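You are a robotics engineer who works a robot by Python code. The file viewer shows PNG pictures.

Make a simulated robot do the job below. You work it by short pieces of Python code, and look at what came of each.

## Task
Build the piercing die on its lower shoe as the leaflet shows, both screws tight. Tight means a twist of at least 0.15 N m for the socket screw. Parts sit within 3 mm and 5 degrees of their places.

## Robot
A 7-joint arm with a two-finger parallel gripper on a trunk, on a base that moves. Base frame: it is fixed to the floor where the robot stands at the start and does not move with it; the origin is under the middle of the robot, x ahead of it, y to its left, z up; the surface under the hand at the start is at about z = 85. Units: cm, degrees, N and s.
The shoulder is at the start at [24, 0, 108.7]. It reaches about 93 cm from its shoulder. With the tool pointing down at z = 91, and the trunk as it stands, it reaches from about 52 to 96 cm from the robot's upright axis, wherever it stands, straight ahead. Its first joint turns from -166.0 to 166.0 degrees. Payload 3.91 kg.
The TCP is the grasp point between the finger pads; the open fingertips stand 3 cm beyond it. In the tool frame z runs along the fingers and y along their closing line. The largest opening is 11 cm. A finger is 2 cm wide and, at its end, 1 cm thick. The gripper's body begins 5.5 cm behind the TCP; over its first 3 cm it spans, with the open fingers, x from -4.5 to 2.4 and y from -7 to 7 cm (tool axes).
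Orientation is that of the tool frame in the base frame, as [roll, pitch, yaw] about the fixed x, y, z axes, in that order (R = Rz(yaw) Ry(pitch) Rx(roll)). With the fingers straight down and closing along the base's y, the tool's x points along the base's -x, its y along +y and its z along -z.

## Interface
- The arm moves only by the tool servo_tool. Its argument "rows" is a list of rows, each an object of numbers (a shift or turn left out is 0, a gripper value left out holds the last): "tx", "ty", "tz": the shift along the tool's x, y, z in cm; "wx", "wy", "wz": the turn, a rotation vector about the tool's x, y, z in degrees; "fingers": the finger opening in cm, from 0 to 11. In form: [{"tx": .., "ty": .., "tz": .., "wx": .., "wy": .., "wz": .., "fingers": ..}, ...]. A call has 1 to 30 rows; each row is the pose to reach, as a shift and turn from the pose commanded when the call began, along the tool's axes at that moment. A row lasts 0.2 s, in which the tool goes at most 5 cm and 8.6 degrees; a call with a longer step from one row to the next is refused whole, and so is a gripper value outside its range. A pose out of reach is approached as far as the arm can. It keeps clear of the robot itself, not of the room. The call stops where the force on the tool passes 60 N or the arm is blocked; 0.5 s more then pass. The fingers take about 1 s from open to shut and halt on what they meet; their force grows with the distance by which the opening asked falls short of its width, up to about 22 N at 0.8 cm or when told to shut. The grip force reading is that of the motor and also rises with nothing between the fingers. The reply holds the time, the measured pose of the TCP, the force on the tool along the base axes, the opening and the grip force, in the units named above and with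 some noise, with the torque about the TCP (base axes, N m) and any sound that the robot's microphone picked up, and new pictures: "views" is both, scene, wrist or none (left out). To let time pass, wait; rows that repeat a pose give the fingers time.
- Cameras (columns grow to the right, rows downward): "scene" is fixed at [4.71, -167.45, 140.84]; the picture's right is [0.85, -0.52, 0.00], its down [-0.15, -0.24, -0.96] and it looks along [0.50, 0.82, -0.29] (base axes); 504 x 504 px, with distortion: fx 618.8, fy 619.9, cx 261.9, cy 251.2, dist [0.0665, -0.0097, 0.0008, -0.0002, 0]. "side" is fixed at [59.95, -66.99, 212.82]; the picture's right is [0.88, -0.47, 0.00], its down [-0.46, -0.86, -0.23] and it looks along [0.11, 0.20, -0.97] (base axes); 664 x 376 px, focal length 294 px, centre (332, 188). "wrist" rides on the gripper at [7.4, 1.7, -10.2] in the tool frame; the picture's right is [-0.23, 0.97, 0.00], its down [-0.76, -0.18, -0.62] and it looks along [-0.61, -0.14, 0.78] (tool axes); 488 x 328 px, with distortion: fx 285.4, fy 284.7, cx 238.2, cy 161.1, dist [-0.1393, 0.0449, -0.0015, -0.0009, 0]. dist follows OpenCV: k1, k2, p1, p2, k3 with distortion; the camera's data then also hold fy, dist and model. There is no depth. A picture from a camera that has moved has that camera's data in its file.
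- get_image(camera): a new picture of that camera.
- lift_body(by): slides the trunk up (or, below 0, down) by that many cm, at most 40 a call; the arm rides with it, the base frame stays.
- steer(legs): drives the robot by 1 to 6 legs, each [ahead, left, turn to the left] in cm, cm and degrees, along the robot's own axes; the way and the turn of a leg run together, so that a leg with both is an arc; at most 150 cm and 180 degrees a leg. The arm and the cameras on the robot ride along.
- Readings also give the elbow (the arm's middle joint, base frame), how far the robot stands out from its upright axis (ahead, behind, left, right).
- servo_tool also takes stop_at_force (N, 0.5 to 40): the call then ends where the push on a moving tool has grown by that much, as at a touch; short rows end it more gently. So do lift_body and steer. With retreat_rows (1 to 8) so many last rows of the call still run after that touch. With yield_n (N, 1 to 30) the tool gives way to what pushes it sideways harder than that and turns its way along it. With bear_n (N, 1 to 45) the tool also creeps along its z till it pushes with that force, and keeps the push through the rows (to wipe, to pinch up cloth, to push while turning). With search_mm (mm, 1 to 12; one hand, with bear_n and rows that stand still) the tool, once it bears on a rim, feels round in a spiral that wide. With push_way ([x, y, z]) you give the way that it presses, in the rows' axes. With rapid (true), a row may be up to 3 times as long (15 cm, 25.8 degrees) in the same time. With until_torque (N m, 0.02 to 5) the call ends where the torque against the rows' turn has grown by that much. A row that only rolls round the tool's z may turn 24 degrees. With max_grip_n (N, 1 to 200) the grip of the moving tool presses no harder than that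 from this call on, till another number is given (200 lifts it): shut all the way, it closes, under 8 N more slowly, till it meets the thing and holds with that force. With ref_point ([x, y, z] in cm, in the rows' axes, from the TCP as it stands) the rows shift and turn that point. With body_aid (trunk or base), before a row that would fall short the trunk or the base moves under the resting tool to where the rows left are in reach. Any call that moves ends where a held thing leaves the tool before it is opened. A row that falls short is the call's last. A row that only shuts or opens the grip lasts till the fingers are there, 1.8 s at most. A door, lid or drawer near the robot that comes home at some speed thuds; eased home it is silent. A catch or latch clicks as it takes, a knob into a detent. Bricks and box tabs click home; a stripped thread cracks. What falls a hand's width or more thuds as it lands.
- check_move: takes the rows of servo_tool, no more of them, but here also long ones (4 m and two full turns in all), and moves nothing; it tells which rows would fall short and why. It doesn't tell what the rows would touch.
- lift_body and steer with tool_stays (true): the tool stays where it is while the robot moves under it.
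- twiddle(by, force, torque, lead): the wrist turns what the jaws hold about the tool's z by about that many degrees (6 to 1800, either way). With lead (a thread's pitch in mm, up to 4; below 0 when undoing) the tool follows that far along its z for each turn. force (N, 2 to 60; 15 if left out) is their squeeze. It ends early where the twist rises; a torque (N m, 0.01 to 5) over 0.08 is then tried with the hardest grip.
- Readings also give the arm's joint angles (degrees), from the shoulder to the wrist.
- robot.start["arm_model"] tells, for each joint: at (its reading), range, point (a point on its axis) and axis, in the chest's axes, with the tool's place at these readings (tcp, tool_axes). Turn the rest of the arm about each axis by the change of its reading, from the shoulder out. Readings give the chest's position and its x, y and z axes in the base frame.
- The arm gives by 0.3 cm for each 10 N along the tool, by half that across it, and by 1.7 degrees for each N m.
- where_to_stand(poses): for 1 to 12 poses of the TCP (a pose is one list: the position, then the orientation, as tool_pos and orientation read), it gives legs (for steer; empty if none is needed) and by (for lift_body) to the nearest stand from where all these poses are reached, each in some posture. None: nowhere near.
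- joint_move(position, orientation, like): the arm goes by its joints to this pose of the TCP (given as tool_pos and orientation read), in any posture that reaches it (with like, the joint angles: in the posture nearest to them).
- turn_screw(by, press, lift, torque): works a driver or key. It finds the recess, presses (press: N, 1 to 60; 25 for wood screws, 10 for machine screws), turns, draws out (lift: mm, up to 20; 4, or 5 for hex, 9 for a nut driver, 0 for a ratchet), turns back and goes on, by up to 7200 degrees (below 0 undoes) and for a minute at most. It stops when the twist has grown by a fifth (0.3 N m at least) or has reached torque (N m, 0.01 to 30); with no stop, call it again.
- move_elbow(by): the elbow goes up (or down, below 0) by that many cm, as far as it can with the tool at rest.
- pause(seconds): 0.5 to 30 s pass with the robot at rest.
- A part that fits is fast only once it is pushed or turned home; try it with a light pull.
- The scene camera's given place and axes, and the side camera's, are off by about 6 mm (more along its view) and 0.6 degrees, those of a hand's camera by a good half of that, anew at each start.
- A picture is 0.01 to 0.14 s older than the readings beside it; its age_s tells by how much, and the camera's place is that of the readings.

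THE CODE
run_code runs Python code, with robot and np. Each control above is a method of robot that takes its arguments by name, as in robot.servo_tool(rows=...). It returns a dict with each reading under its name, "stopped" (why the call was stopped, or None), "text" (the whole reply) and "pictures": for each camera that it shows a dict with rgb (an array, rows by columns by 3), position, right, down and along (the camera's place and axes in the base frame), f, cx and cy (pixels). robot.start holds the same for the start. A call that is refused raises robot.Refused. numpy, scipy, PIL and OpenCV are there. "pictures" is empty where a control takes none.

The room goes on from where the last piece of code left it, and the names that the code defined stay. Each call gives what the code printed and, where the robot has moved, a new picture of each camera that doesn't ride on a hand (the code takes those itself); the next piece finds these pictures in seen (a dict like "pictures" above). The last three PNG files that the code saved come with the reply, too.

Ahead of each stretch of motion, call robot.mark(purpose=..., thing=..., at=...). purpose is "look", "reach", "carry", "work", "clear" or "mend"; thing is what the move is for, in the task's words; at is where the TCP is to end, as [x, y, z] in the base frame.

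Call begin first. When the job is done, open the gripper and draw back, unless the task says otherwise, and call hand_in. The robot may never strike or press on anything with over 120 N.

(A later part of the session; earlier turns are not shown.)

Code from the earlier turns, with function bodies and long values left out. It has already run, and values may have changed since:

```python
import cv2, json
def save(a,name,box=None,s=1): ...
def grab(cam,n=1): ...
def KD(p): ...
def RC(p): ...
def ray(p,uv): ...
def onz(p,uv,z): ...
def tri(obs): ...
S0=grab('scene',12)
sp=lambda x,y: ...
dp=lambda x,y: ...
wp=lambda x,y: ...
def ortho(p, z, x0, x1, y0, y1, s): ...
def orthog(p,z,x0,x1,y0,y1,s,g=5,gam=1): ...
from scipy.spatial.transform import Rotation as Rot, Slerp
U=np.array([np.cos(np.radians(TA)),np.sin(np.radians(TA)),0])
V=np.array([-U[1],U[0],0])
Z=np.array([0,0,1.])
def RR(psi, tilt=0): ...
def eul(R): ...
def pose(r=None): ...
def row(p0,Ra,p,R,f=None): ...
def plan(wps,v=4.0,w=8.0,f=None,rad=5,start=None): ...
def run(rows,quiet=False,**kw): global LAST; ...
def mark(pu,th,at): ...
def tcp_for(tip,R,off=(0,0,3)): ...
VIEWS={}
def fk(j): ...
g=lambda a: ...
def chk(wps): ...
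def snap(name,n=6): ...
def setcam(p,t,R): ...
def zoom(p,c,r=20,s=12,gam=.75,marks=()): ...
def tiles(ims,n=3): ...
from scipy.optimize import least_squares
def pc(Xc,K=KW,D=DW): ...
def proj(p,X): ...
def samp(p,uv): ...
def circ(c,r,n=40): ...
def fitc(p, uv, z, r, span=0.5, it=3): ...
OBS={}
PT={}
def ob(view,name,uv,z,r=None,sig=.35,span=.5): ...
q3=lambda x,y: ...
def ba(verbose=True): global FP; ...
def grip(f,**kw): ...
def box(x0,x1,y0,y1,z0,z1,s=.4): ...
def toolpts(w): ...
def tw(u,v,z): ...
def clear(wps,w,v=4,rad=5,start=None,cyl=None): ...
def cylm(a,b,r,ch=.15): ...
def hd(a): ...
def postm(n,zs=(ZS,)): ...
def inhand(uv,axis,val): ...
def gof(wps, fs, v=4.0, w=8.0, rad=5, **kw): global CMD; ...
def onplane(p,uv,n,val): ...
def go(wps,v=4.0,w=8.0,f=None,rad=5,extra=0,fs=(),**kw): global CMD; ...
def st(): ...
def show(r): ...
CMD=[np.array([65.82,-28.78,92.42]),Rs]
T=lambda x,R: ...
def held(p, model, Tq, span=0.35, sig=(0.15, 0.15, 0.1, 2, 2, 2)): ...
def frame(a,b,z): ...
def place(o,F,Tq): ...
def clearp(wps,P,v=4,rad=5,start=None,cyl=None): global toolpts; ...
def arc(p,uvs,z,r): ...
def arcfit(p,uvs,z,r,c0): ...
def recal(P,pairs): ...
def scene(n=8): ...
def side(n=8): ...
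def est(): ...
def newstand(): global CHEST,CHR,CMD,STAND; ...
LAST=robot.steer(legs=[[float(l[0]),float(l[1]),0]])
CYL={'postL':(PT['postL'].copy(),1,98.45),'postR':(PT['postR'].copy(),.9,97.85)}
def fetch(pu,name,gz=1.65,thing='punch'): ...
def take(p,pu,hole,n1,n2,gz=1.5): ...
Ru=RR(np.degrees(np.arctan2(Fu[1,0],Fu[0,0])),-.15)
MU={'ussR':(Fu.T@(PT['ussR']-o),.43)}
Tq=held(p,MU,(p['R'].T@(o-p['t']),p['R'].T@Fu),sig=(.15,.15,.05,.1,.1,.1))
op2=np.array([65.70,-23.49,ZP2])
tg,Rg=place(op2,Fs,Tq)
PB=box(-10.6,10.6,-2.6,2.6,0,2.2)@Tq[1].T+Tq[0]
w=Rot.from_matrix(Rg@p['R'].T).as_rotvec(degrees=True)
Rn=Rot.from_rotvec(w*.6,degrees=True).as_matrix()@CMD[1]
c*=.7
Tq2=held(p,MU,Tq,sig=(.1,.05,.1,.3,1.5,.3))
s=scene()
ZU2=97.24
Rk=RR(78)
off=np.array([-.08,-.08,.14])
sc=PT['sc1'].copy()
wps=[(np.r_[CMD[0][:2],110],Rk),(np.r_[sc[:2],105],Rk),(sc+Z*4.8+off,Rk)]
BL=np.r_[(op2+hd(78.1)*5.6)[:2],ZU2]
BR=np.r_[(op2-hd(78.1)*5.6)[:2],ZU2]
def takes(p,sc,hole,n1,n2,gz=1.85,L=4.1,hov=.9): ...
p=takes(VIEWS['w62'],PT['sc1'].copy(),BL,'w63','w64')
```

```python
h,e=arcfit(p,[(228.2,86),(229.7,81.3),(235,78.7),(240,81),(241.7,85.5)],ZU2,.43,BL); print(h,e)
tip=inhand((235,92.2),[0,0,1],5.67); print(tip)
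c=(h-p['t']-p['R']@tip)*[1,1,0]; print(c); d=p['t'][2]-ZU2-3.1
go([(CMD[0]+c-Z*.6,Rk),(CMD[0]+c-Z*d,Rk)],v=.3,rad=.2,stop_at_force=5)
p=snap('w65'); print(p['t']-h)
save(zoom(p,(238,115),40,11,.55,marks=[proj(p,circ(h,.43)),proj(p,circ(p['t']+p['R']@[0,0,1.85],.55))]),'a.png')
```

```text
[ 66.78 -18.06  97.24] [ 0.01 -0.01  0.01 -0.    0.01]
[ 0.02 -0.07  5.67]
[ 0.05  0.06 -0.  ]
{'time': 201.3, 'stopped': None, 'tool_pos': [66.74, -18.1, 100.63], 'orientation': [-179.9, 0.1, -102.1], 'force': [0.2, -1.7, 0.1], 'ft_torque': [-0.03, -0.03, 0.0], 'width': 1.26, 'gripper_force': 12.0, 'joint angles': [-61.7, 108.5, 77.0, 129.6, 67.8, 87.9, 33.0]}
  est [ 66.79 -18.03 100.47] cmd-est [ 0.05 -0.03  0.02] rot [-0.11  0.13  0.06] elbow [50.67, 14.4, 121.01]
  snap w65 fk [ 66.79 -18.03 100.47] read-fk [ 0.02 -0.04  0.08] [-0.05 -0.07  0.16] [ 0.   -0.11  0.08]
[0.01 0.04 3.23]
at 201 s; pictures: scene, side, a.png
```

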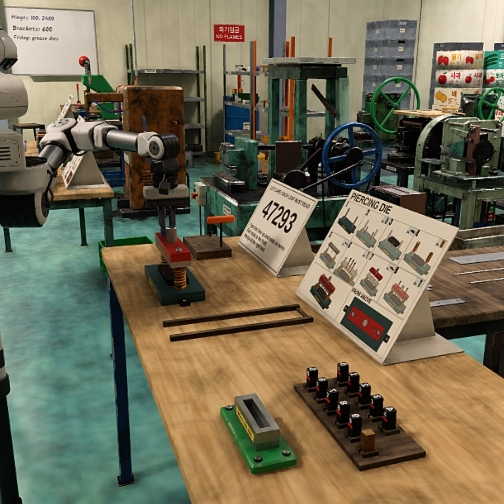

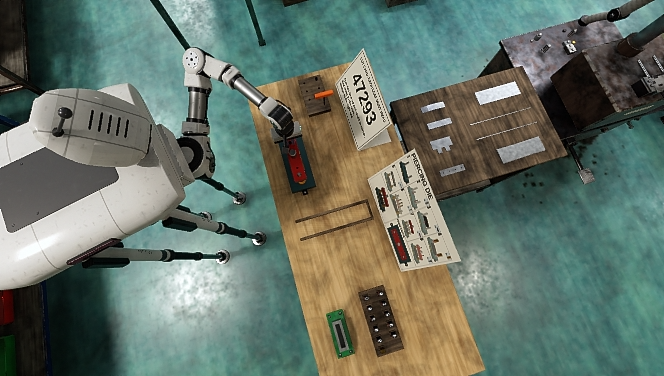

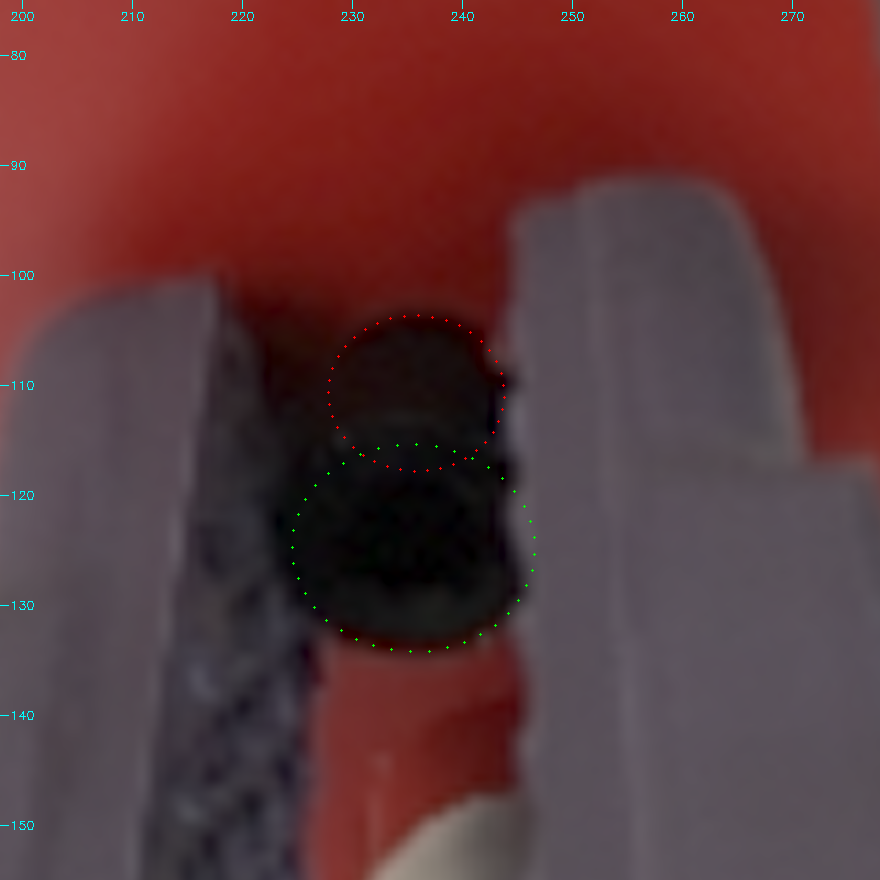

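```python
BLm=h.copy()
mark('clear','socket screw',CMD[0]+Z*8); grip(2.6)
p=snap('w66'); A=zoom(p,(238,115),30,12,.5,marks=[proj(p,circ(h,.43))]+[proj(p,circ(h+Z*z,.58)) for z in(.8,1.4)])
off=np.array([-.08,-.04,.1]); sc=PT['sc2'].copy()
wps=[(np.r_[CMD[0][:2],109],Rk),(np.r_[sc[:2],105],Rk),(sc+Z*4.8+off,Rk)]
chk(wps+[(sc+Z*1.9,Rk)]); assert clear(wps+[(sc+Z*1.9,Rk)],2.6,3.5,4)>.8
mark('reach','socket screw',sc+Z*1.9); go(wps,v=3.5,rad=4)
p=snap('w67')
save(tiles([A,zoom(p,(238,95),30,12,.55,marks=[proj(p,circ(sc,.6))])],2),'a.png')
```

```text
{'time': 202.1, 'stopped': None, 'tool_pos': [66.73, -18.08, 100.63], 'orientation': [-179.9, 0.1, -102.0], 'force': [-0.3, 0.2, -0.2], 'ft_torque': [0.04, -0.02, -0.03], 'width': 2.67, 'gripper_force': 0.0, 'joint angles': [-61.7, 108.5, 77.0, 129.6, 67.8, 87.9, 33.0]}
   ['mean force: [0.29, -0.98, 0.32]']
  est [ 66.79 -18.02 100.47] cmd-est [ 0.06 -0.04  0.02] rot [-0.11  0.13  0.02] elbow [50.67, 14.4, 121.01]
  snap w66 fk [ 66.79 -18.02 100.47] read-fk [ 0.02 -0.04  0.08] [-0.06 -0.06  0.16] [ 0.   -0.11  0.06]
every row is in reach
clear {('f', 'postL'): 1.28, ('f', 'shank'): 3.21, ('c', 'key1'): 3.72, ('c', 'key2'): 3.51, ('c', 'key3'): 3.84}
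{'time': 206.3, 'stopped': None, 'tool_pos': [93.0, 8.99, 94.07], 'orientation': [-179.9, 0.2, -102.0], 'force': [0.1, 0.4, -0.3], 'ft_torque': [0.05, 0.0, -0.01], 'width': 2.67, 'gripper_force': 0.1, 'joint angles': [-51.2, 95.6, 89.6, 61.9, 85.4, 92.8, 91.7]}
  est [93.02  9.06 93.98] cmd-est [-0.11 -0.06 -0.04] rot [-0.14  0.18 -0.02] elbow [56.92, 11.98, 112.36]
  snap w67 fk [93.02  9.06 93.98] read-fk [-0.07  0.05  0.14] [-0.02 -0.07  0.09] [ 0.05 -0.   -0.16]
at 206 s; pictures: scene, side, a.png
```

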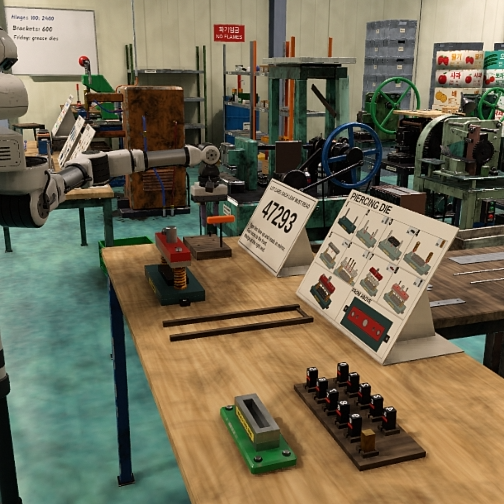

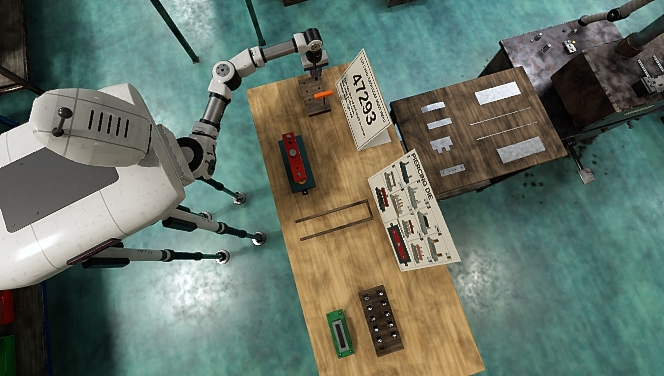

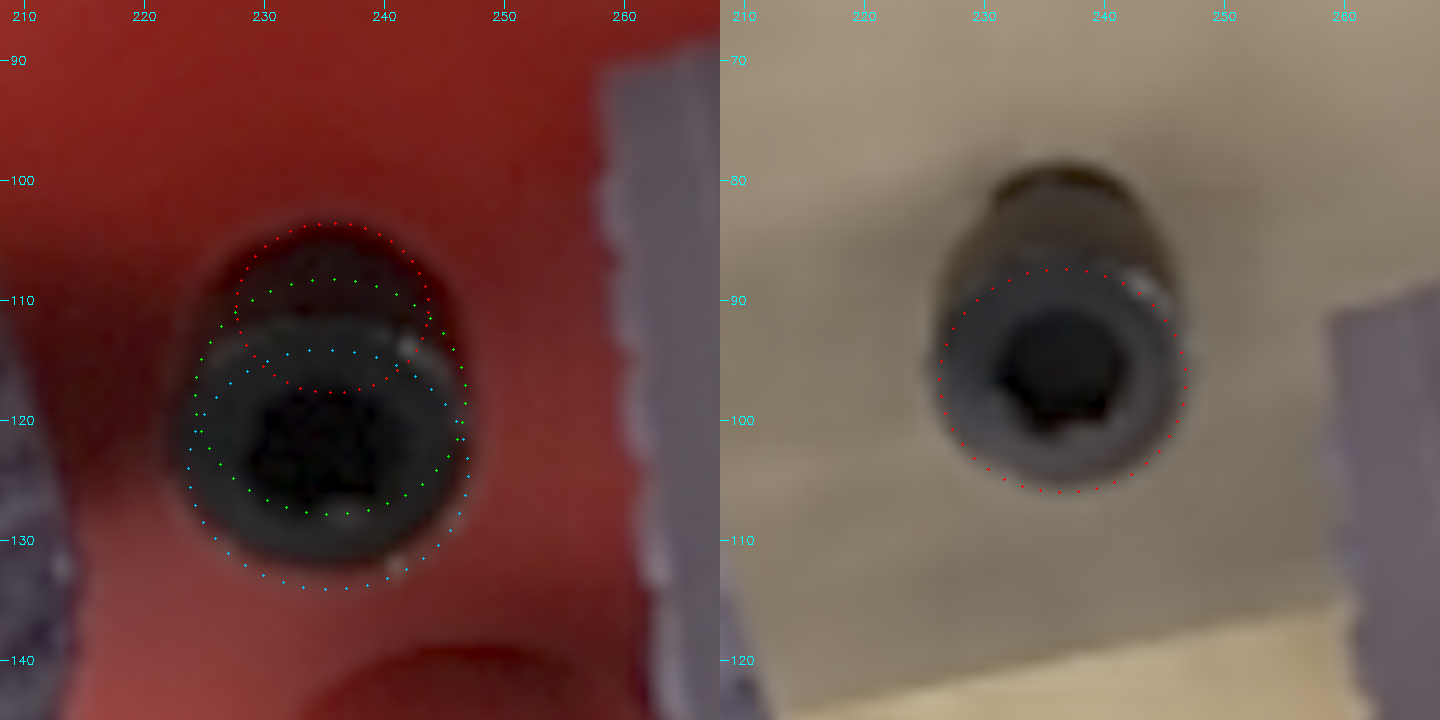

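```python
p=takes(VIEWS['w67'],PT['sc2'].copy(),BR,'w68','w69',L=3.8,hov=1.2)
```

```text
{'time': 207.6, 'stopped': None, 'tool_pos': [92.9, 9.14, 91.16], 'orientation': [-179.9, 0.1, -102.0], 'force': [0.1, 0.3, -0.5], 'ft_torque': [-0.01, -0.04, 0.02], 'width': 2.67, 'gripper_force': 0.0, 'joint angles': [-51.7, 93.4, 91.0, 62.9, 86.6, 90.6, 91.4]}
  est [92.88  9.16 91.01] cmd-est [ 0.01 -0.2  -0.02] rot [-0.07  0.09  0.01] elbow [57.07, 12.43, 110.98]
{'time': 208.7, 'stopped': None, 'tool_pos': [92.9, 9.14, 91.14], 'orientation': [-179.9, 0.1, -102.0], 'force': [0.0, 0.1, 0.0], 'ft_torque': [0.01, -0.03, 0.04], 'width': 1.29, 'gripper_force': 12.2, 'joint angles': [-51.7, 93.4, 91.0, 62.9, 86.6, 90.6, 91.4]}
   ['mean force: [0.04, -0.08, 0.1]']
  est [92.88  9.16 91.01] cmd-est [ 0.01 -0.2  -0.01] rot [-0.07  0.09  0.01] elbow [57.07, 12.43, 110.98]
  snap w68 fk [92.88  9.16 91.01] read-fk [ 0.01 -0.14  0.28] [ 0.02 -0.02  0.13] [ 0.05 -0.05 -0.03]
clear {('f', 'postR'): 3.57, ('f', 'shank'): 3.29, ('c', 'key1'): 3.85, ('c', 'key2'): 3.63, ('c', 'key3'): 3.97, ('part', 'postR'): 1.56, ('part', 'shank'): 2.41}
{'time': 214.2, 'stopped': None, 'tool_pos': [64.32, -29.07, 104.4], 'orientation': [-179.7, 0.1, -102.0], 'force': [-0.7, -1.0, -1.1], 'ft_torque': [0.0, -0.01, 0.03], 'width': 1.28, 'gripper_force': 11.3, 'joint angles': [-42.6, 109.8, 72.4, 125.8, 64.0, 92.0, 15.9]}
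  est [ 64.36 -29.07 104.25] cmd-est [ 0.12 -0.01  0.04] rot [-0.1   0.23  0.04] elbow [58.93, 6.44, 122.19]
  snap w69 fk [ 64.36 -29.07 104.25] read-fk [-0.01 -0.01  0.09] [-0.04 -0.    0.15] [0.06 0.13 0.04]
at 214 s; pictures: scene, side, a.png, b.png, c.png
```

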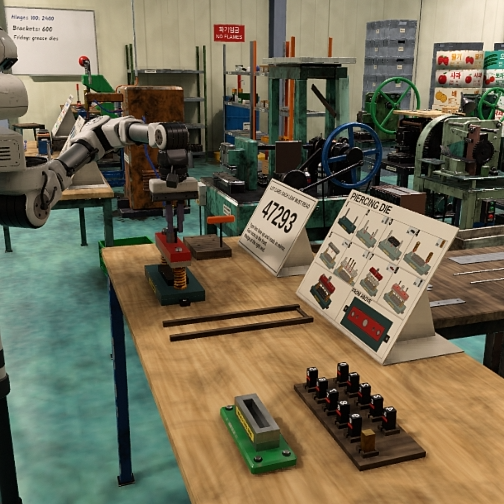

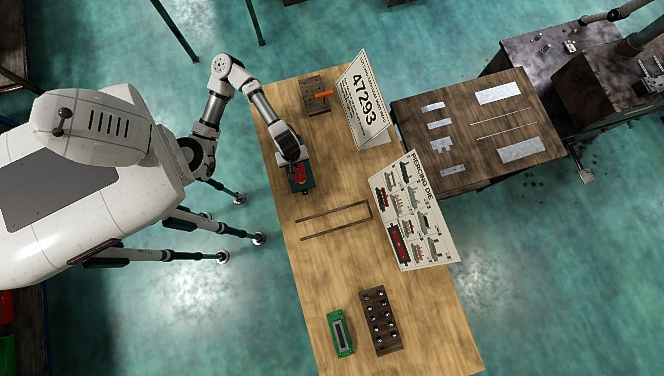

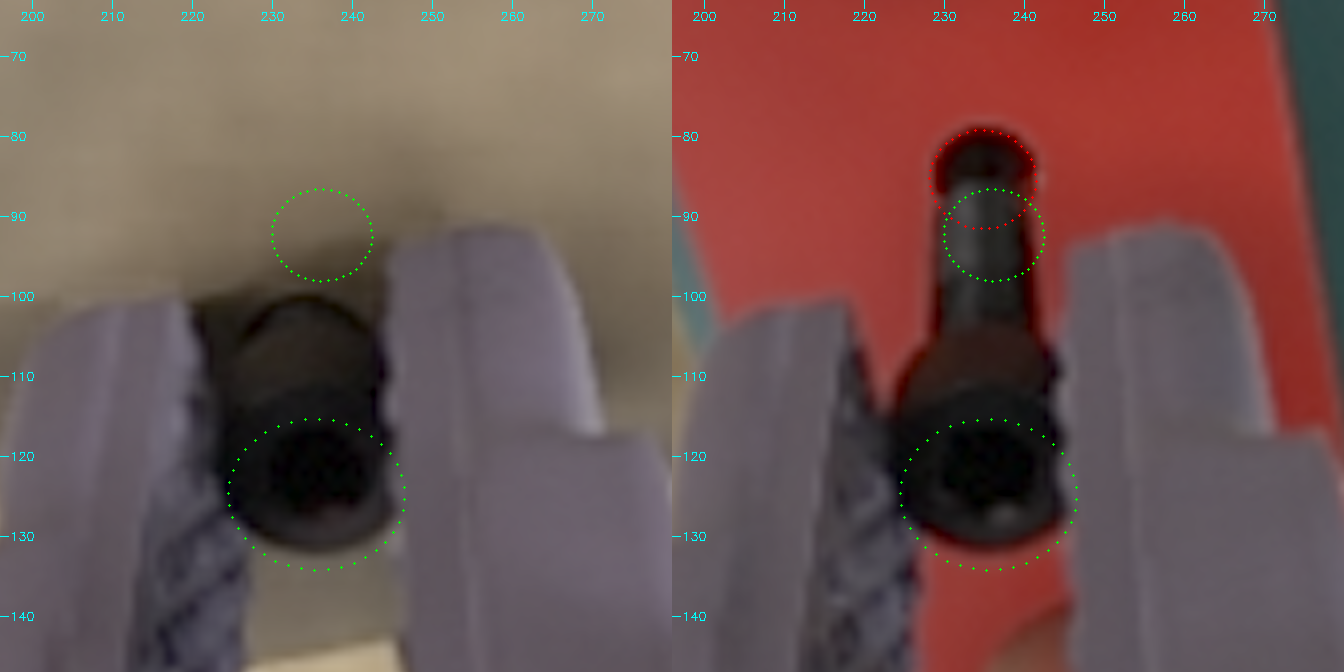

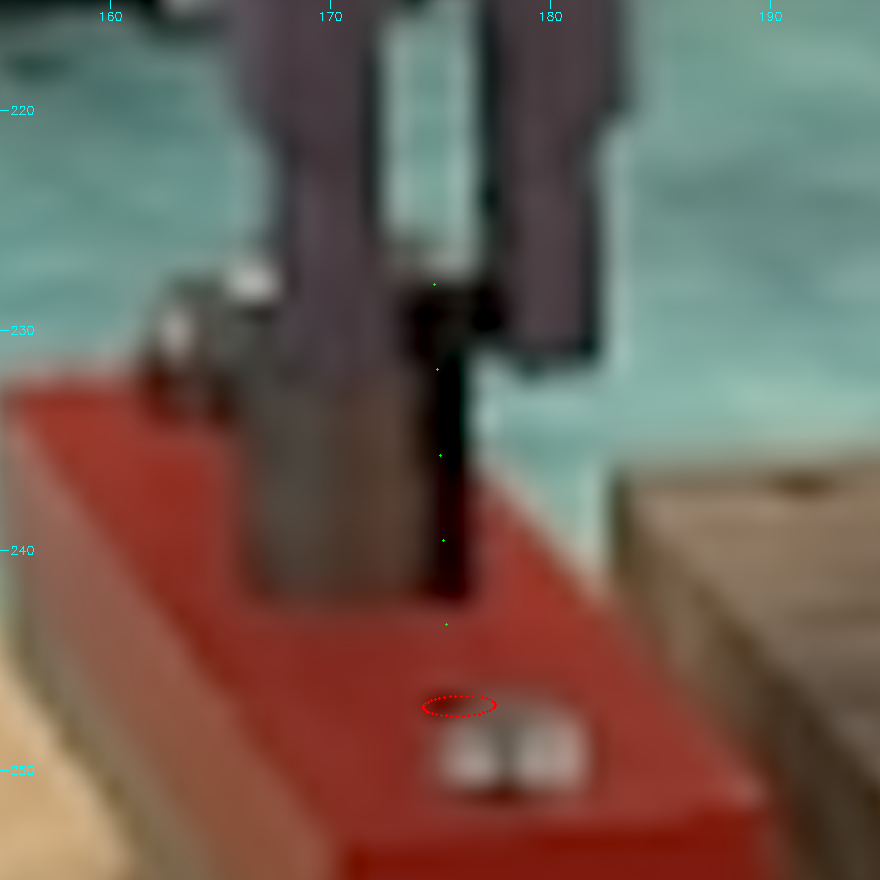

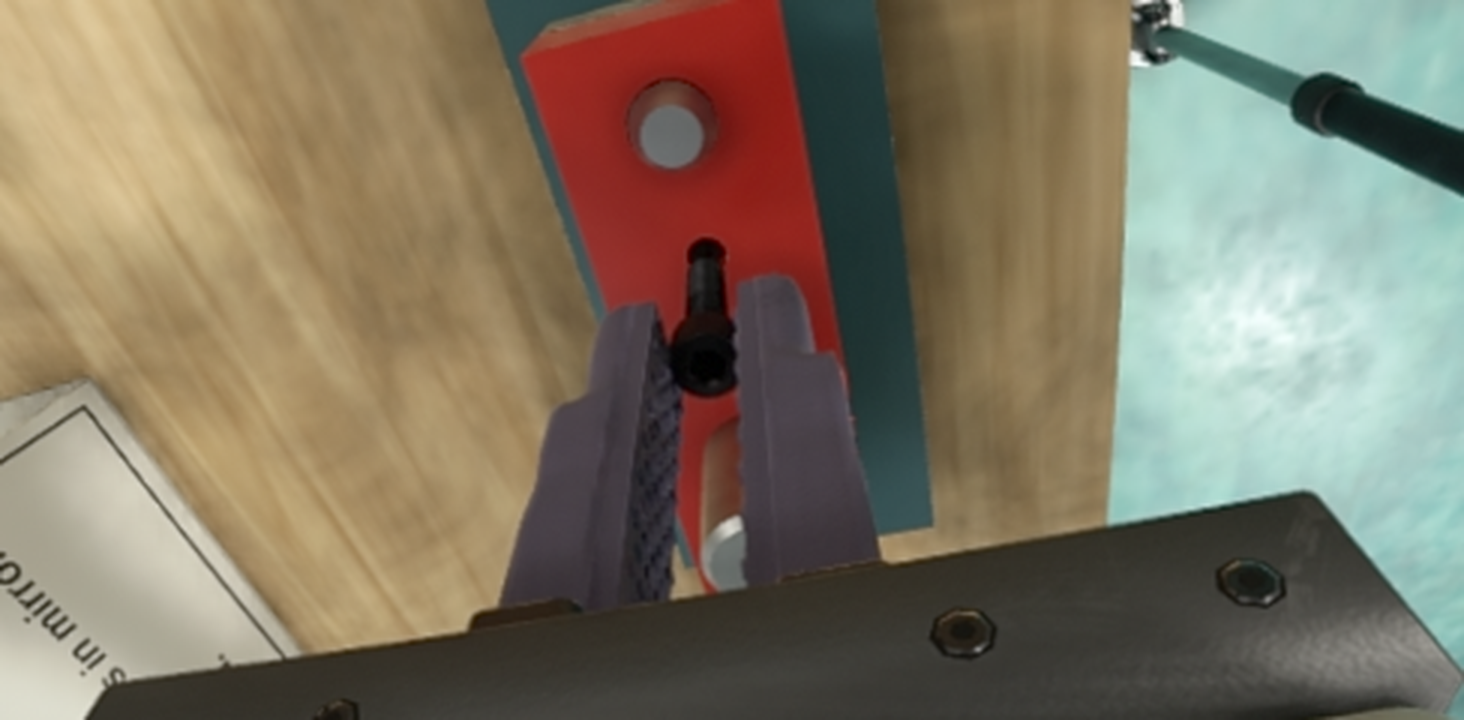

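```python
h,e=arcfit(p,[(228.2,86),(229.7,81.3),(235,78.7),(240.2,81),(241.8,85.5)],ZU2,.43,BR); print(h,e)
tip=inhand((235,90.6),[0,0,1],5.77); print(tip)
c=(h-p['t']-p['R']@tip)*[1,1,0]; print(c); d=p['t'][2]-ZU2-3.2
go([(CMD[0]+c-Z*.6,Rk),(CMD[0]+c-Z*d,Rk)],v=.3,rad=.2,stop_at_force=5)
p=snap('w70'); print(p['t']-h); BRm=h.copy()
A=zoom(p,(238,115),30,12,.5,marks=[proj(p,circ(h,.43))])
if p['t'][2]-ZU2<3.8:
    mark('clear','socket screw',CMD[0]+Z*8); grip(2.6,max_grip_n=200)
    p=snap('w71'); A=zoom(p,(238,115),30,12,.5,marks=[proj(p,circ(h,.43))]+[proj(p,circ(h+Z*z,.58)) for z in(.8,1.4)])
    kb=onz(VIEWS['w41'],OBS['w41','kb'][0],87.5)[0]; print(kb,kb@U,kb@V)
    Ry=RR(168); off=np.array([-.08,-.08,.05])
    wps=[(np.r_[CMD[0][:2],109],RR(88)),(np.r_[kb[:2],107.5]-V*4-U*3,RR(162)),(np.r_[kb[:2],103]-V*1.5+off,Ry)]
    chk(wps+[(np.r_[kb[:2],97],Ry)]); assert clear(wps,6,3.5,4)>.8
    mark('reach','hex key',np.r_[kb[:2],97]); go(wps,v=3.5,rad=4,fs=[(.3,6.5)])
    p=snap('w72'); print(p['t'])
    save(zoom(p,(238,110),110,5,.7,marks=[proj(p,circ(kb,.35)),proj(p,np.array([kb+Z*z for z in np.arange(0,10.1,1)])),proj(p,np.array([kb+Z*9.9+U*z for z in np.arange(-4.5,4.6,.5)]))]),'b.png')
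save(A,'a.png')
```

```text
[ 64.52 -28.99  97.24] [ 0.02 -0.    0.    0.    0.01]
[ 0.08 -0.06  5.77]
[ 0.09  0.15 -0.  ]
{'time': 217.7, 'stopped': None, 'tool_pos': [64.59, -28.89, 100.75], 'orientation': [-179.8, 0.2, -102.0], 'force': [0.7, -0.1, 2.5], 'ft_torque': [0.0, -0.01, -0.01], 'width': 1.23, 'gripper_force': 12.2, 'joint angles': [-42.6, 107.5, 77.0, 128.2, 68.4, 89.1, 15.3]}
  est [ 64.54 -28.88 100.59] cmd-est [ 0.03 -0.04 -0.1 ] rot [-0.12  0.12  0.1 ] elbow [59.31, 6.66, 120.39]
  snap w70 fk [ 64.54 -28.88 100.59] read-fk [ 0.01 -0.08  0.17] [ 0.05 -0.01  0.16] [ 0.05  0.05 -0.01]
[0.02 0.11 3.35]
{'time': 218.5, 'stopped': None, 'tool_pos': [64.51, -28.88, 100.62], 'orientation': [-179.9, 0.2, -102.1], 'force': [0.4, -0.3, -0.8], 'ft_torque': [0.01, -0.01, 0.03], 'width': 2.63, 'gripper_force': 0.0, 'joint angles': [-42.6, 107.5, 77.1, 128.2, 68.5, 89.0, 15.2]}
   ['mean force: [-0.06, 0.27, 1.76]']
  est [ 64.53 -28.88 100.5 ] cmd-est [ 0.04 -0.04 -0.02] rot [-0.11  0.11  0.05] elbow [59.15, 7.07, 120.56]
  snap w71 fk [ 64.53 -28.88 100.5 ] read-fk [-0.04  0.07  0.  ] [-0.02  0.    0.12] [ 0.02 -0.01  0.01]
[90.17 -4.16 87.5 ] 89.06646046023037 14.681796482812722
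every row is in reach
clear {('f', 'postR'): 2.66, ('f', 'key0'): 2.86, ('f', 'key1'): 2.45, ('f', 'key2'): 2.45, ('f', 'key3'): 2.46, ('f', 'key4'): 2.95, ('f', 'shank'): 3.76}
{'time': 221.9, 'stopped': None, 'tool_pos': [89.85, -5.59, 103.08], 'orientation': [179.6, -0.1, -12.1], 'force': [0.2, -0.2, 0.0], 'ft_torque': [0.0, 0.04, 0.0], 'width': 6.53, 'gripper_force': 0.0, 'joint angles': [-48.4, 108.6, 90.5, 78.4, 71.5, 93.0, -17.9]}
  est [ 89.89  -5.58 102.91] cmd-est [-0.11 -0.12  0.14] rot [0.31 0.07 0.02] elbow [56.99, 9.52, 120.37]
  snap w72 fk [ 89.89  -5.58 102.91] read-fk [ 0.02 -0.07  0.08] [-0.04 -0.01  0.17] [0.05 0.13 0.07]
[ 89.89  -5.58 102.91]
at 222 s; pictures: scene, side, b.png, a.png
```

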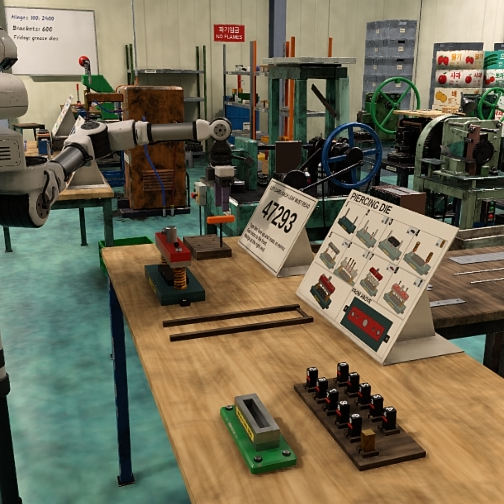

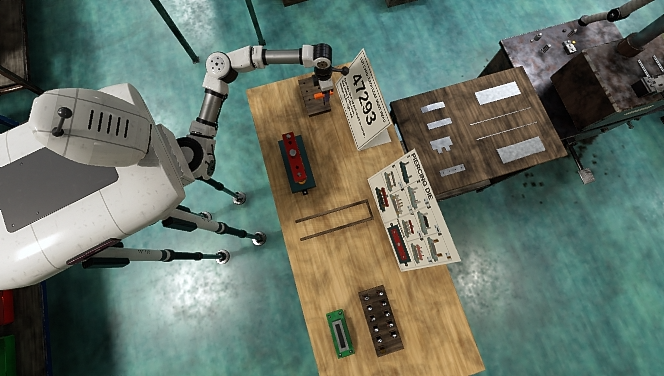

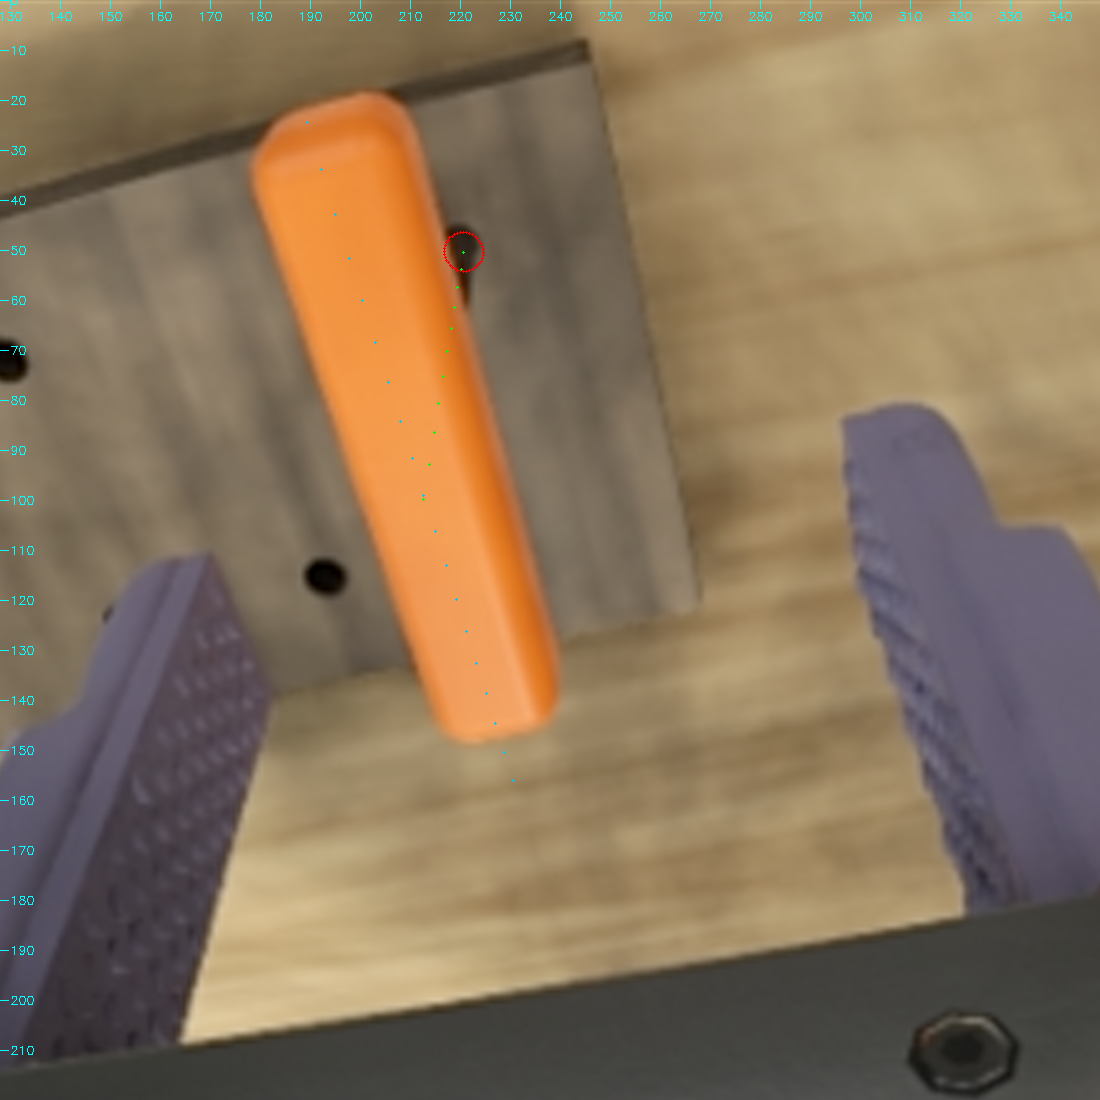

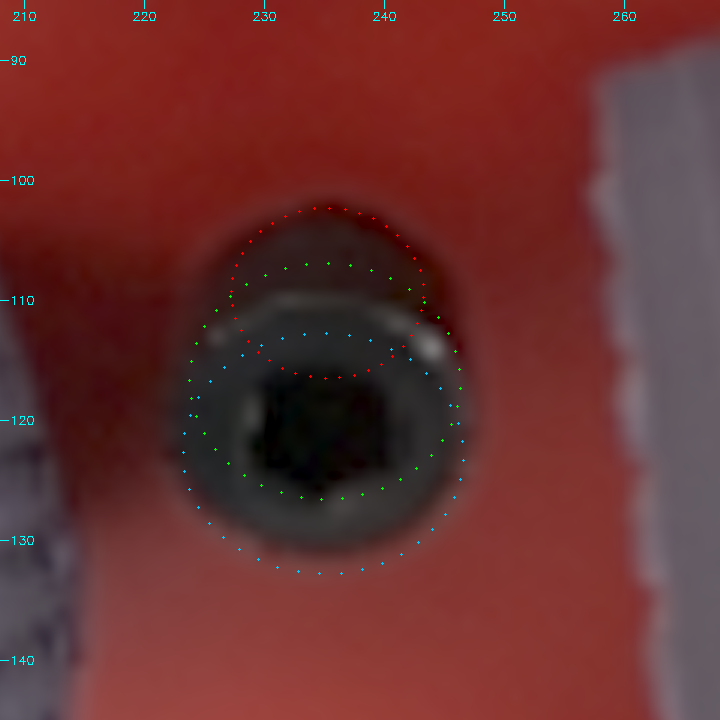

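```python
ob('w72','kb',(220.2,48.9),87.5); ob('w72','pb1',(193,115.3),87.5,.45,span=.3); ba(['kb','pb1'])
def orange(p,bx):
    x0,y0,x1,y1=bx; s=4; I=cv2.resize(p['rgb'][y0:y1,x0:x1].astype(np.float32),None,fx=s,fy=s,interpolation=cv2.INTER_CUBIC)
    m=((I[...,0]-I[...,1])>62).astype(np.uint8); c=max(cv2.findContours(m,cv2.RETR_EXTERNAL,cv2.CHAIN_APPROX_NONE)[0],key=len)[:,0].astype(float)
    c=c[(c[:,0]>2)&(c[:,1]>2)&(c[:,0]<m.shape[1]-3)&(c[:,1]<m.shape[0]-3)]; c=c[::max(1,len(c)//70)]
    return (c+.5)/s-.5+[x0,y0]
def fith(obs,x0,sig):
    O=np.vstack([np.tile(p['position'],(len(c),1)) for p,c,w in obs]); D=np.vstack([ray(p,c) for p,c,w in obs]); Wt=np.concatenate([np.full(len(c),w) for p,c,w in obs])
    def f(x):
        R=Rot.from_euler('zy',[x[3],x[4]],degrees=True).as_matrix(); t=((x[:3]-O)*D).sum(1)[:,None]+np.linspace(-6,6,241)
        P=(O[:,None]+D[:,None]*t[...,None]-x[:3])@R; q=np.abs(P)-(x[5:8]-x[8]); d=np.linalg.norm(np.maximum(q,0),axis=2)+np.minimum(q.max(2),0)-x[8]
        return np.r_[d.min(1)*Wt/.03,(x-x0)/sig]
    s=least_squares(f,x0,loss='soft_l1'); print(s.x,np.median(np.abs(s.fun))*.03); return s.x
a,b=VIEWS['w72'],VIEWS['w41']
HK=fith([(a,orange(a,(160,5,260,160)),1),(b,orange(b,(0,30,180,150)),1),(S0,orange(S0,(200,208,242,230)),.15)],np.array([90.2,-4.2,96.2,-12,0,4.2,.9,1.1,.4]),np.array([1,1,1,5,1,1,.5,.5,.2]))
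print(HK[:3]@U,HK[:3]@V)
```

```text
w72 pb1 [193.01 115.41] d [0.01 0.11] [85.44  1.47 87.5 ] r 0.45 e 0.004
he [-0.21  0.19 -0.23  0.05  0.13  0.12] sd [0.03 0.02 0.05 0.07 0.05 0.04] fing [-0.04  0.06 -0.01  0.03] stands [ 0.03 -0.    0.   -0.01  0.01 -0.01 -0.02 -0.01  0.01]
rms 0.1800585847038169 fing res [ 0.05  0.15  0.08 -0.11 -0.06 -0.02  0.05 -0.81  0.01 -0.08  0.16  0.48 -0.22  0.06  0.14 -0.13 -0.1   0.37  0.29  0.01]
  big w0 sc2 [0.15 0.91]
w61 [ 0.  0.  0. -0. -0. -0.]
w62 [-0.01  0.03  0.01  0.01  0.01 -0.01]
w72 [-0.04  0.01  0.02  0.01  0.02  0.01]
pb1 [85.3   1.54 87.44] uv 83.11 19.24 sd [0.06 0.06 0.09]
kb [90.21 -4.15 87.48] uv 89.10 14.70 sd [0.07 0.06 0.12]
[ 90.21  -4.12  96.28 -11.99  -0.3    4.28   0.91   0.88   0.52] 0.010857729983596206
89.09404833263152 14.726387528893856
at 222 s; pictures: none, as the robot has not moved
```

```python
p=VIEWS['w72']; off=np.array([-.07,-.1,.05]); Ry=Rot.from_rotvec([.15,0,0],degrees=True).as_matrix()@RR(168)
kg=np.r_[HK[:2],96.9]
go([(kg+Z*3+off,Ry),(kg+off,Ry)],v=1.6,rad=1.5,f=4.5)
grip(0)
p=snap('w73'); KCMD=[CMD[0].copy(),CMD[1].copy()]; KEST=(p['t'].copy(),p['R'].copy())
H2=fith([(p,orange(p,(170,5,300,190)),1)],HK,np.array([.3,.3,.05,2,.1,.01,.01,.01,.01]))
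hc=p['R'].T@(H2[:3]-p['t']); print('handle in hand',hc); da=-p['R'].T@Z; ktip=hc+np.array([da[0],0,1])*11.08; print(ktip)
save(255*(p['rgb']/255)**.7,'c.png',(0,0,488,240),3)
SL=np.r_[((BL+BLm)/2)[:2],ZU2+1.23]; SR=np.r_[((BR+BRm)/2)[:2],ZU2+1.23]; print(SL,SR)
for i in range(5): CYL.pop('key%d'%i)
off=np.array([.03,-.06,.08]); tg=tcp_for(SL,RR(168),ktip)
wps=[(np.r_[CMD[0][:2],116],Ry),(tg+Z*5+off,Ry),(tg+Z*1.0+off,Ry)]
chk(wps+[(tg,Ry)]); PK=np.vstack([circ([0,0,z],.35,8) for z in np.arange(2,12.1,.5)])
assert clearp(wps,PK,3.2,3)>.8 and LAST['width']>1.5
mark('carry','hex key',tg+Z*.7); go(wps,v=3,rad=3)
p=snap('w74'); s=scene(12); tp=p['t']+p['R']@ktip; print(tp-SL)
ln=np.array([p['t']+p['R']@[ktip[0],ktip[1],z] for z in (2,4,6,8,10,ktip[2])])
save(zoom(p,(238,70),60,8,.6,marks=[proj(p,circ(SL,.6)),proj(p,ln),proj(p,circ(PT['postL'],.72)),proj(p,circ(op2*[1,1,0]+Z*101.3,1.22))]),'a.png')
save(zoom(s,proj(s,ln[3])[0],35,13,.7,marks=[proj(s,circ(SL,.6)),proj(s,ln)]),'b.png')
```

```text
{'time': 223.5, 'stopped': None, 'tool_pos': [90.16, -4.05, 97.13], 'orientation': [-179.7, -0.3, -12.1], 'force': [0.3, -0.2, 0.1], 'ft_torque': [0.02, -0.03, -0.02], 'width': 4.55, 'gripper_force': 0.0, 'joint angles': [-49.8, 104.4, 94.1, 80.7, 75.4, 88.2, -17.6]}
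  est [90.14 -4.06 96.94] cmd-est [ 0.   -0.16  0.01] rot [-0.02  0.32  0.04] elbow [57.12, 10.86, 117.57]
{'time': 224.5, 'stopped': None, 'tool_pos': [90.17, -4.06, 97.15], 'orientation': [-179.5, 0.1, -12.1], 'force': [-0.6, -0.3, 0.9], 'ft_torque': [-0.02, 0.03, 0.02], 'width': 1.72, 'gripper_force': 22.3, 'joint angles': [-49.5, 104.4, 94.3, 80.4, 75.4, 88.5, -17.5]}
   ['mean force: [0.3, 0.36, 0.13]']
  est [90.15 -4.08 96.9 ] cmd-est [-0.01 -0.14  0.05] rot [-0.28 -0.03  0.08] elbow [57.0, 10.59, 117.54]
  snap w73 fk [90.15 -4.08 96.9 ] read-fk [-0.   -0.14  0.1 ] [0.02 0.02 0.25] [-0.04 -0.02  0.1 ]
[ 90.34  -3.96  96.3  -15.67  -0.34   4.28   0.82   0.88   0.52] 0.06469321704304276
handle in hand [ 0.16 -0.14  0.61]
[ 0.18 -0.14 11.69]
[ 66.82 -18.04  98.47] [ 64.53 -28.98  98.47]
every row is in reach
clear {('part', 'postL'): 1.92, ('part', 'shank'): 3.63}
{'time': 228.7, 'stopped': None, 'tool_pos': [66.66, -18.14, 111.26], 'orientation': [-179.5, 0.2, -12.1], 'force': [0.0, -0.3, -0.3], 'ft_torque': [0.02, 0.0, -0.03], 'width': 1.72, 'gripper_force': 22.1, 'joint angles': [-60.3, 112.1, 63.3, 120.6, 57.1, 100.0, -55.9]}
  est [ 66.66 -18.18 111.18] cmd-est [-0.03 -0.02  0.06] rot [-0.28 -0.12  0.02] elbow [50.68, 13.01, 123.88]
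  snap w74 fk [ 66.66 -18.18 111.18] read-fk [ 0.04 -0.22  0.12] [-0.    0.04  0.08] [-0.05 -0.05  0.06]
[0.03 0.04 1.02]
at 229 s; pictures: scene, side, c.png, a.png, b.png
```

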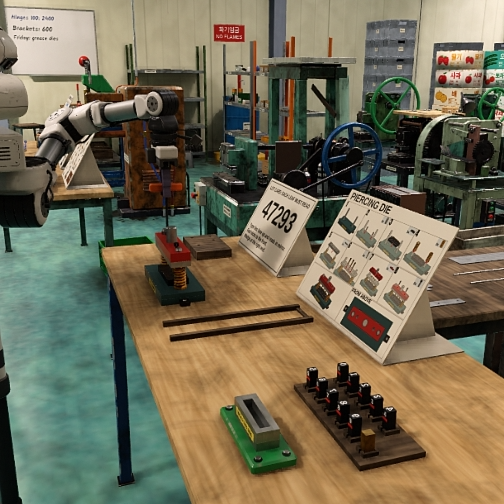

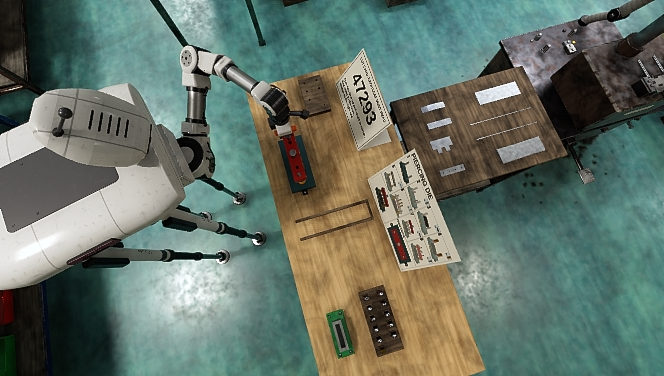

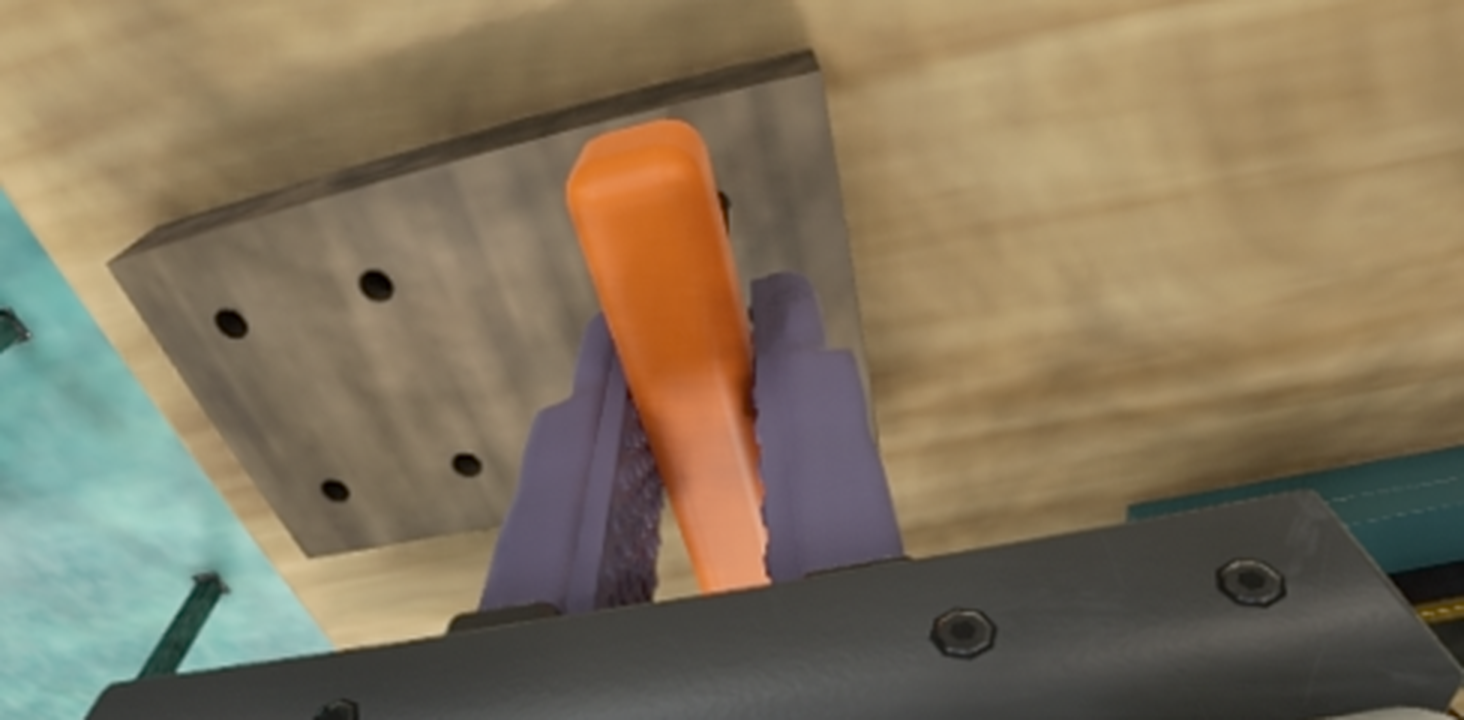

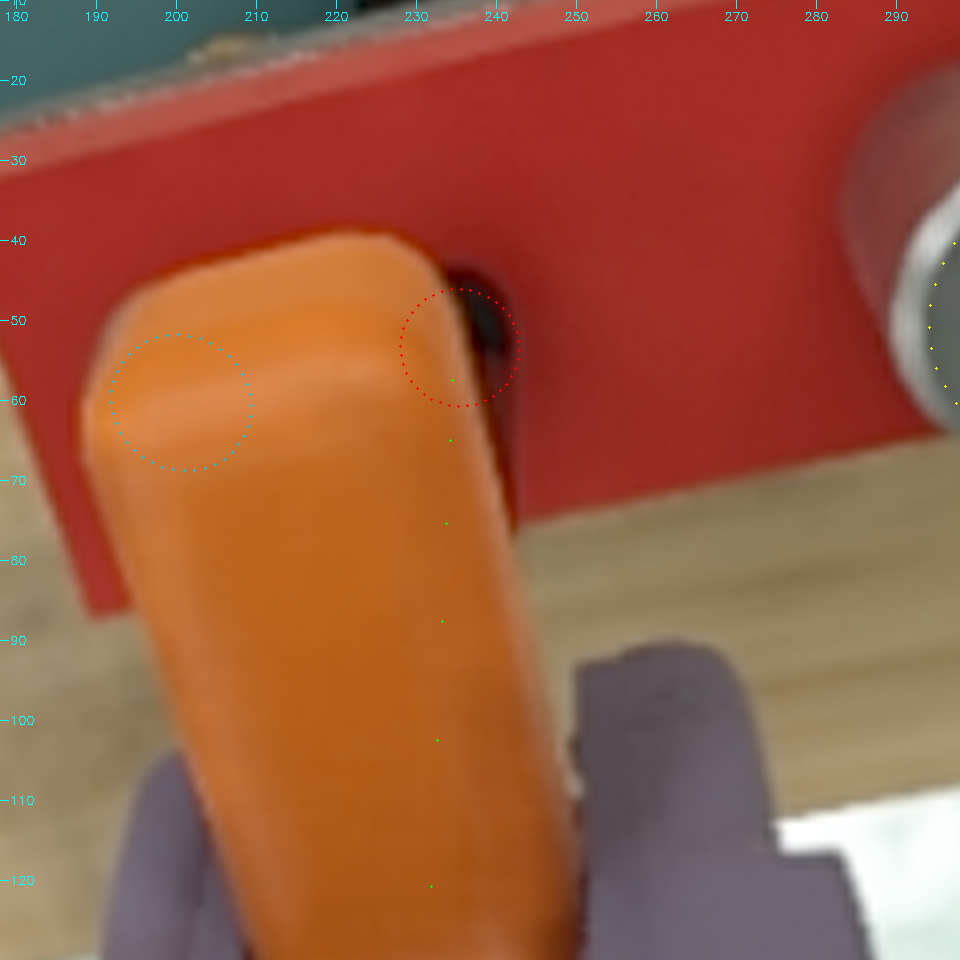

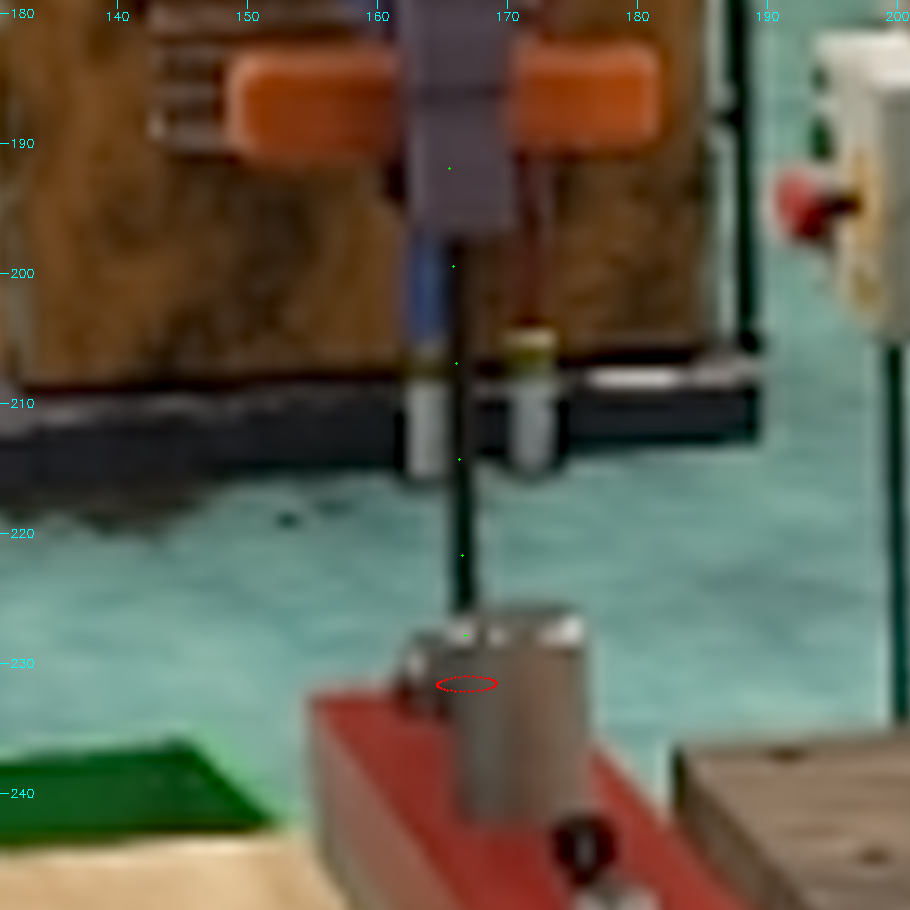

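```python
ktip=np.array([.09,.02,11.69])
def about_tip(rv,shift):
    Q=Rot.from_rotvec(rv,degrees=True).as_matrix()@CMD[1]; return (CMD[0]+CMD[1]@ktip+shift-Q@ktip,Q)
mark('work','socket screw',tcp_for(SL-Z*.8,RR(168),ktip))
go([about_tip([-.35,-.1,0],U*.06+V*.22-Z*.4)],v=.5)
p=snap('w75'); print(p['t']+p['R']@ktip-SL)
A=zoom(p,(260,55),45,8,.6,marks=[proj(p,circ(SL,.64)),proj(p,circ(p['t']+p['R']@ktip,.33)),proj(p,circ(op2*[1,1,0]+Z*101.3,1.22))])
LAST=robot.turn_screw(by=2500,press=10,lift=5,torque=.3); print(LAST['text'])
CMD=list(est()); p=snap('w76'); print(p['t']+p['R']@ktip-SL)
save(tiles([A,zoom(p,(240,70),45,8,.6,marks=[proj(p,circ(SL,.64)),proj(p,circ(SL-Z*.45,.64))])],2),'a.png')
s=scene(); save(zoom(s,(170,220),45,10,.7),'b.png')
```

```text
{'time': 229.3, 'stopped': None, 'tool_pos': [66.71, -17.87, 110.92], 'orientation': [179.7, -0.1, -12.0], 'force': [0.8, -0.7, -1.0], 'ft_torque': [-0.02, 0.03, 0.02], 'width': 1.72, 'gripper_force': 22.0, 'joint angles': [-61.1, 111.3, 63.3, 121.1, 57.7, 99.5, -55.4]}
  est [ 66.75 -17.85 110.84] cmd-est [-0.02 -0.07 -0.  ] rot [ 0.1   0.03 -0.  ] elbow [50.31, 13.58, 123.23]
  snap w75 fk [ 66.75 -17.85 110.84] read-fk [-0.01 -0.11  0.05] [-0.04 -0.02  0.08] [-0.02 -0.   -0.  ]
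[0.04 0.08 0.68]
time: 289.0
tool_pos: [66.79, -17.89, 110.64]
orientation: [-179.7, 0.5, 155.2]
force: [0.1, -0.5, -0.6]
ft_torque: [0.0, -0.03, -0.02]
width: 1.72
gripper_force: 22.3
joint angles: [-50.8, 94.1, 54.8, 121.5, 66.4, 116.3, 127.7]
elbow: [56.66, 12.26, 113.35]
trunk travel left (down, up): [-60.4, 7.8]
robot x, y, heading: [8.09, -14.14, 0.7]
stands out: [63.5, 34.0, 34.0, 34.0]
chest position: [21.98, -14.08, 108.94]
chest axes: [[1.0, 0.0099, 0.0], [-0.0099, 1.0, -0.0001], [0.0, 0.0001, 1.0]]
turned: 637.0
  snap w76 fk [ 66.83 -17.93 110.5 ] read-fk [ 0.13 -0.17  0.04] [-0.04  0.04  0.14] [-0.05 -0.11 -0.02]
[0.01 0.05 0.34]
at 289 s; pictures: scene, side, a.png, b.png
```

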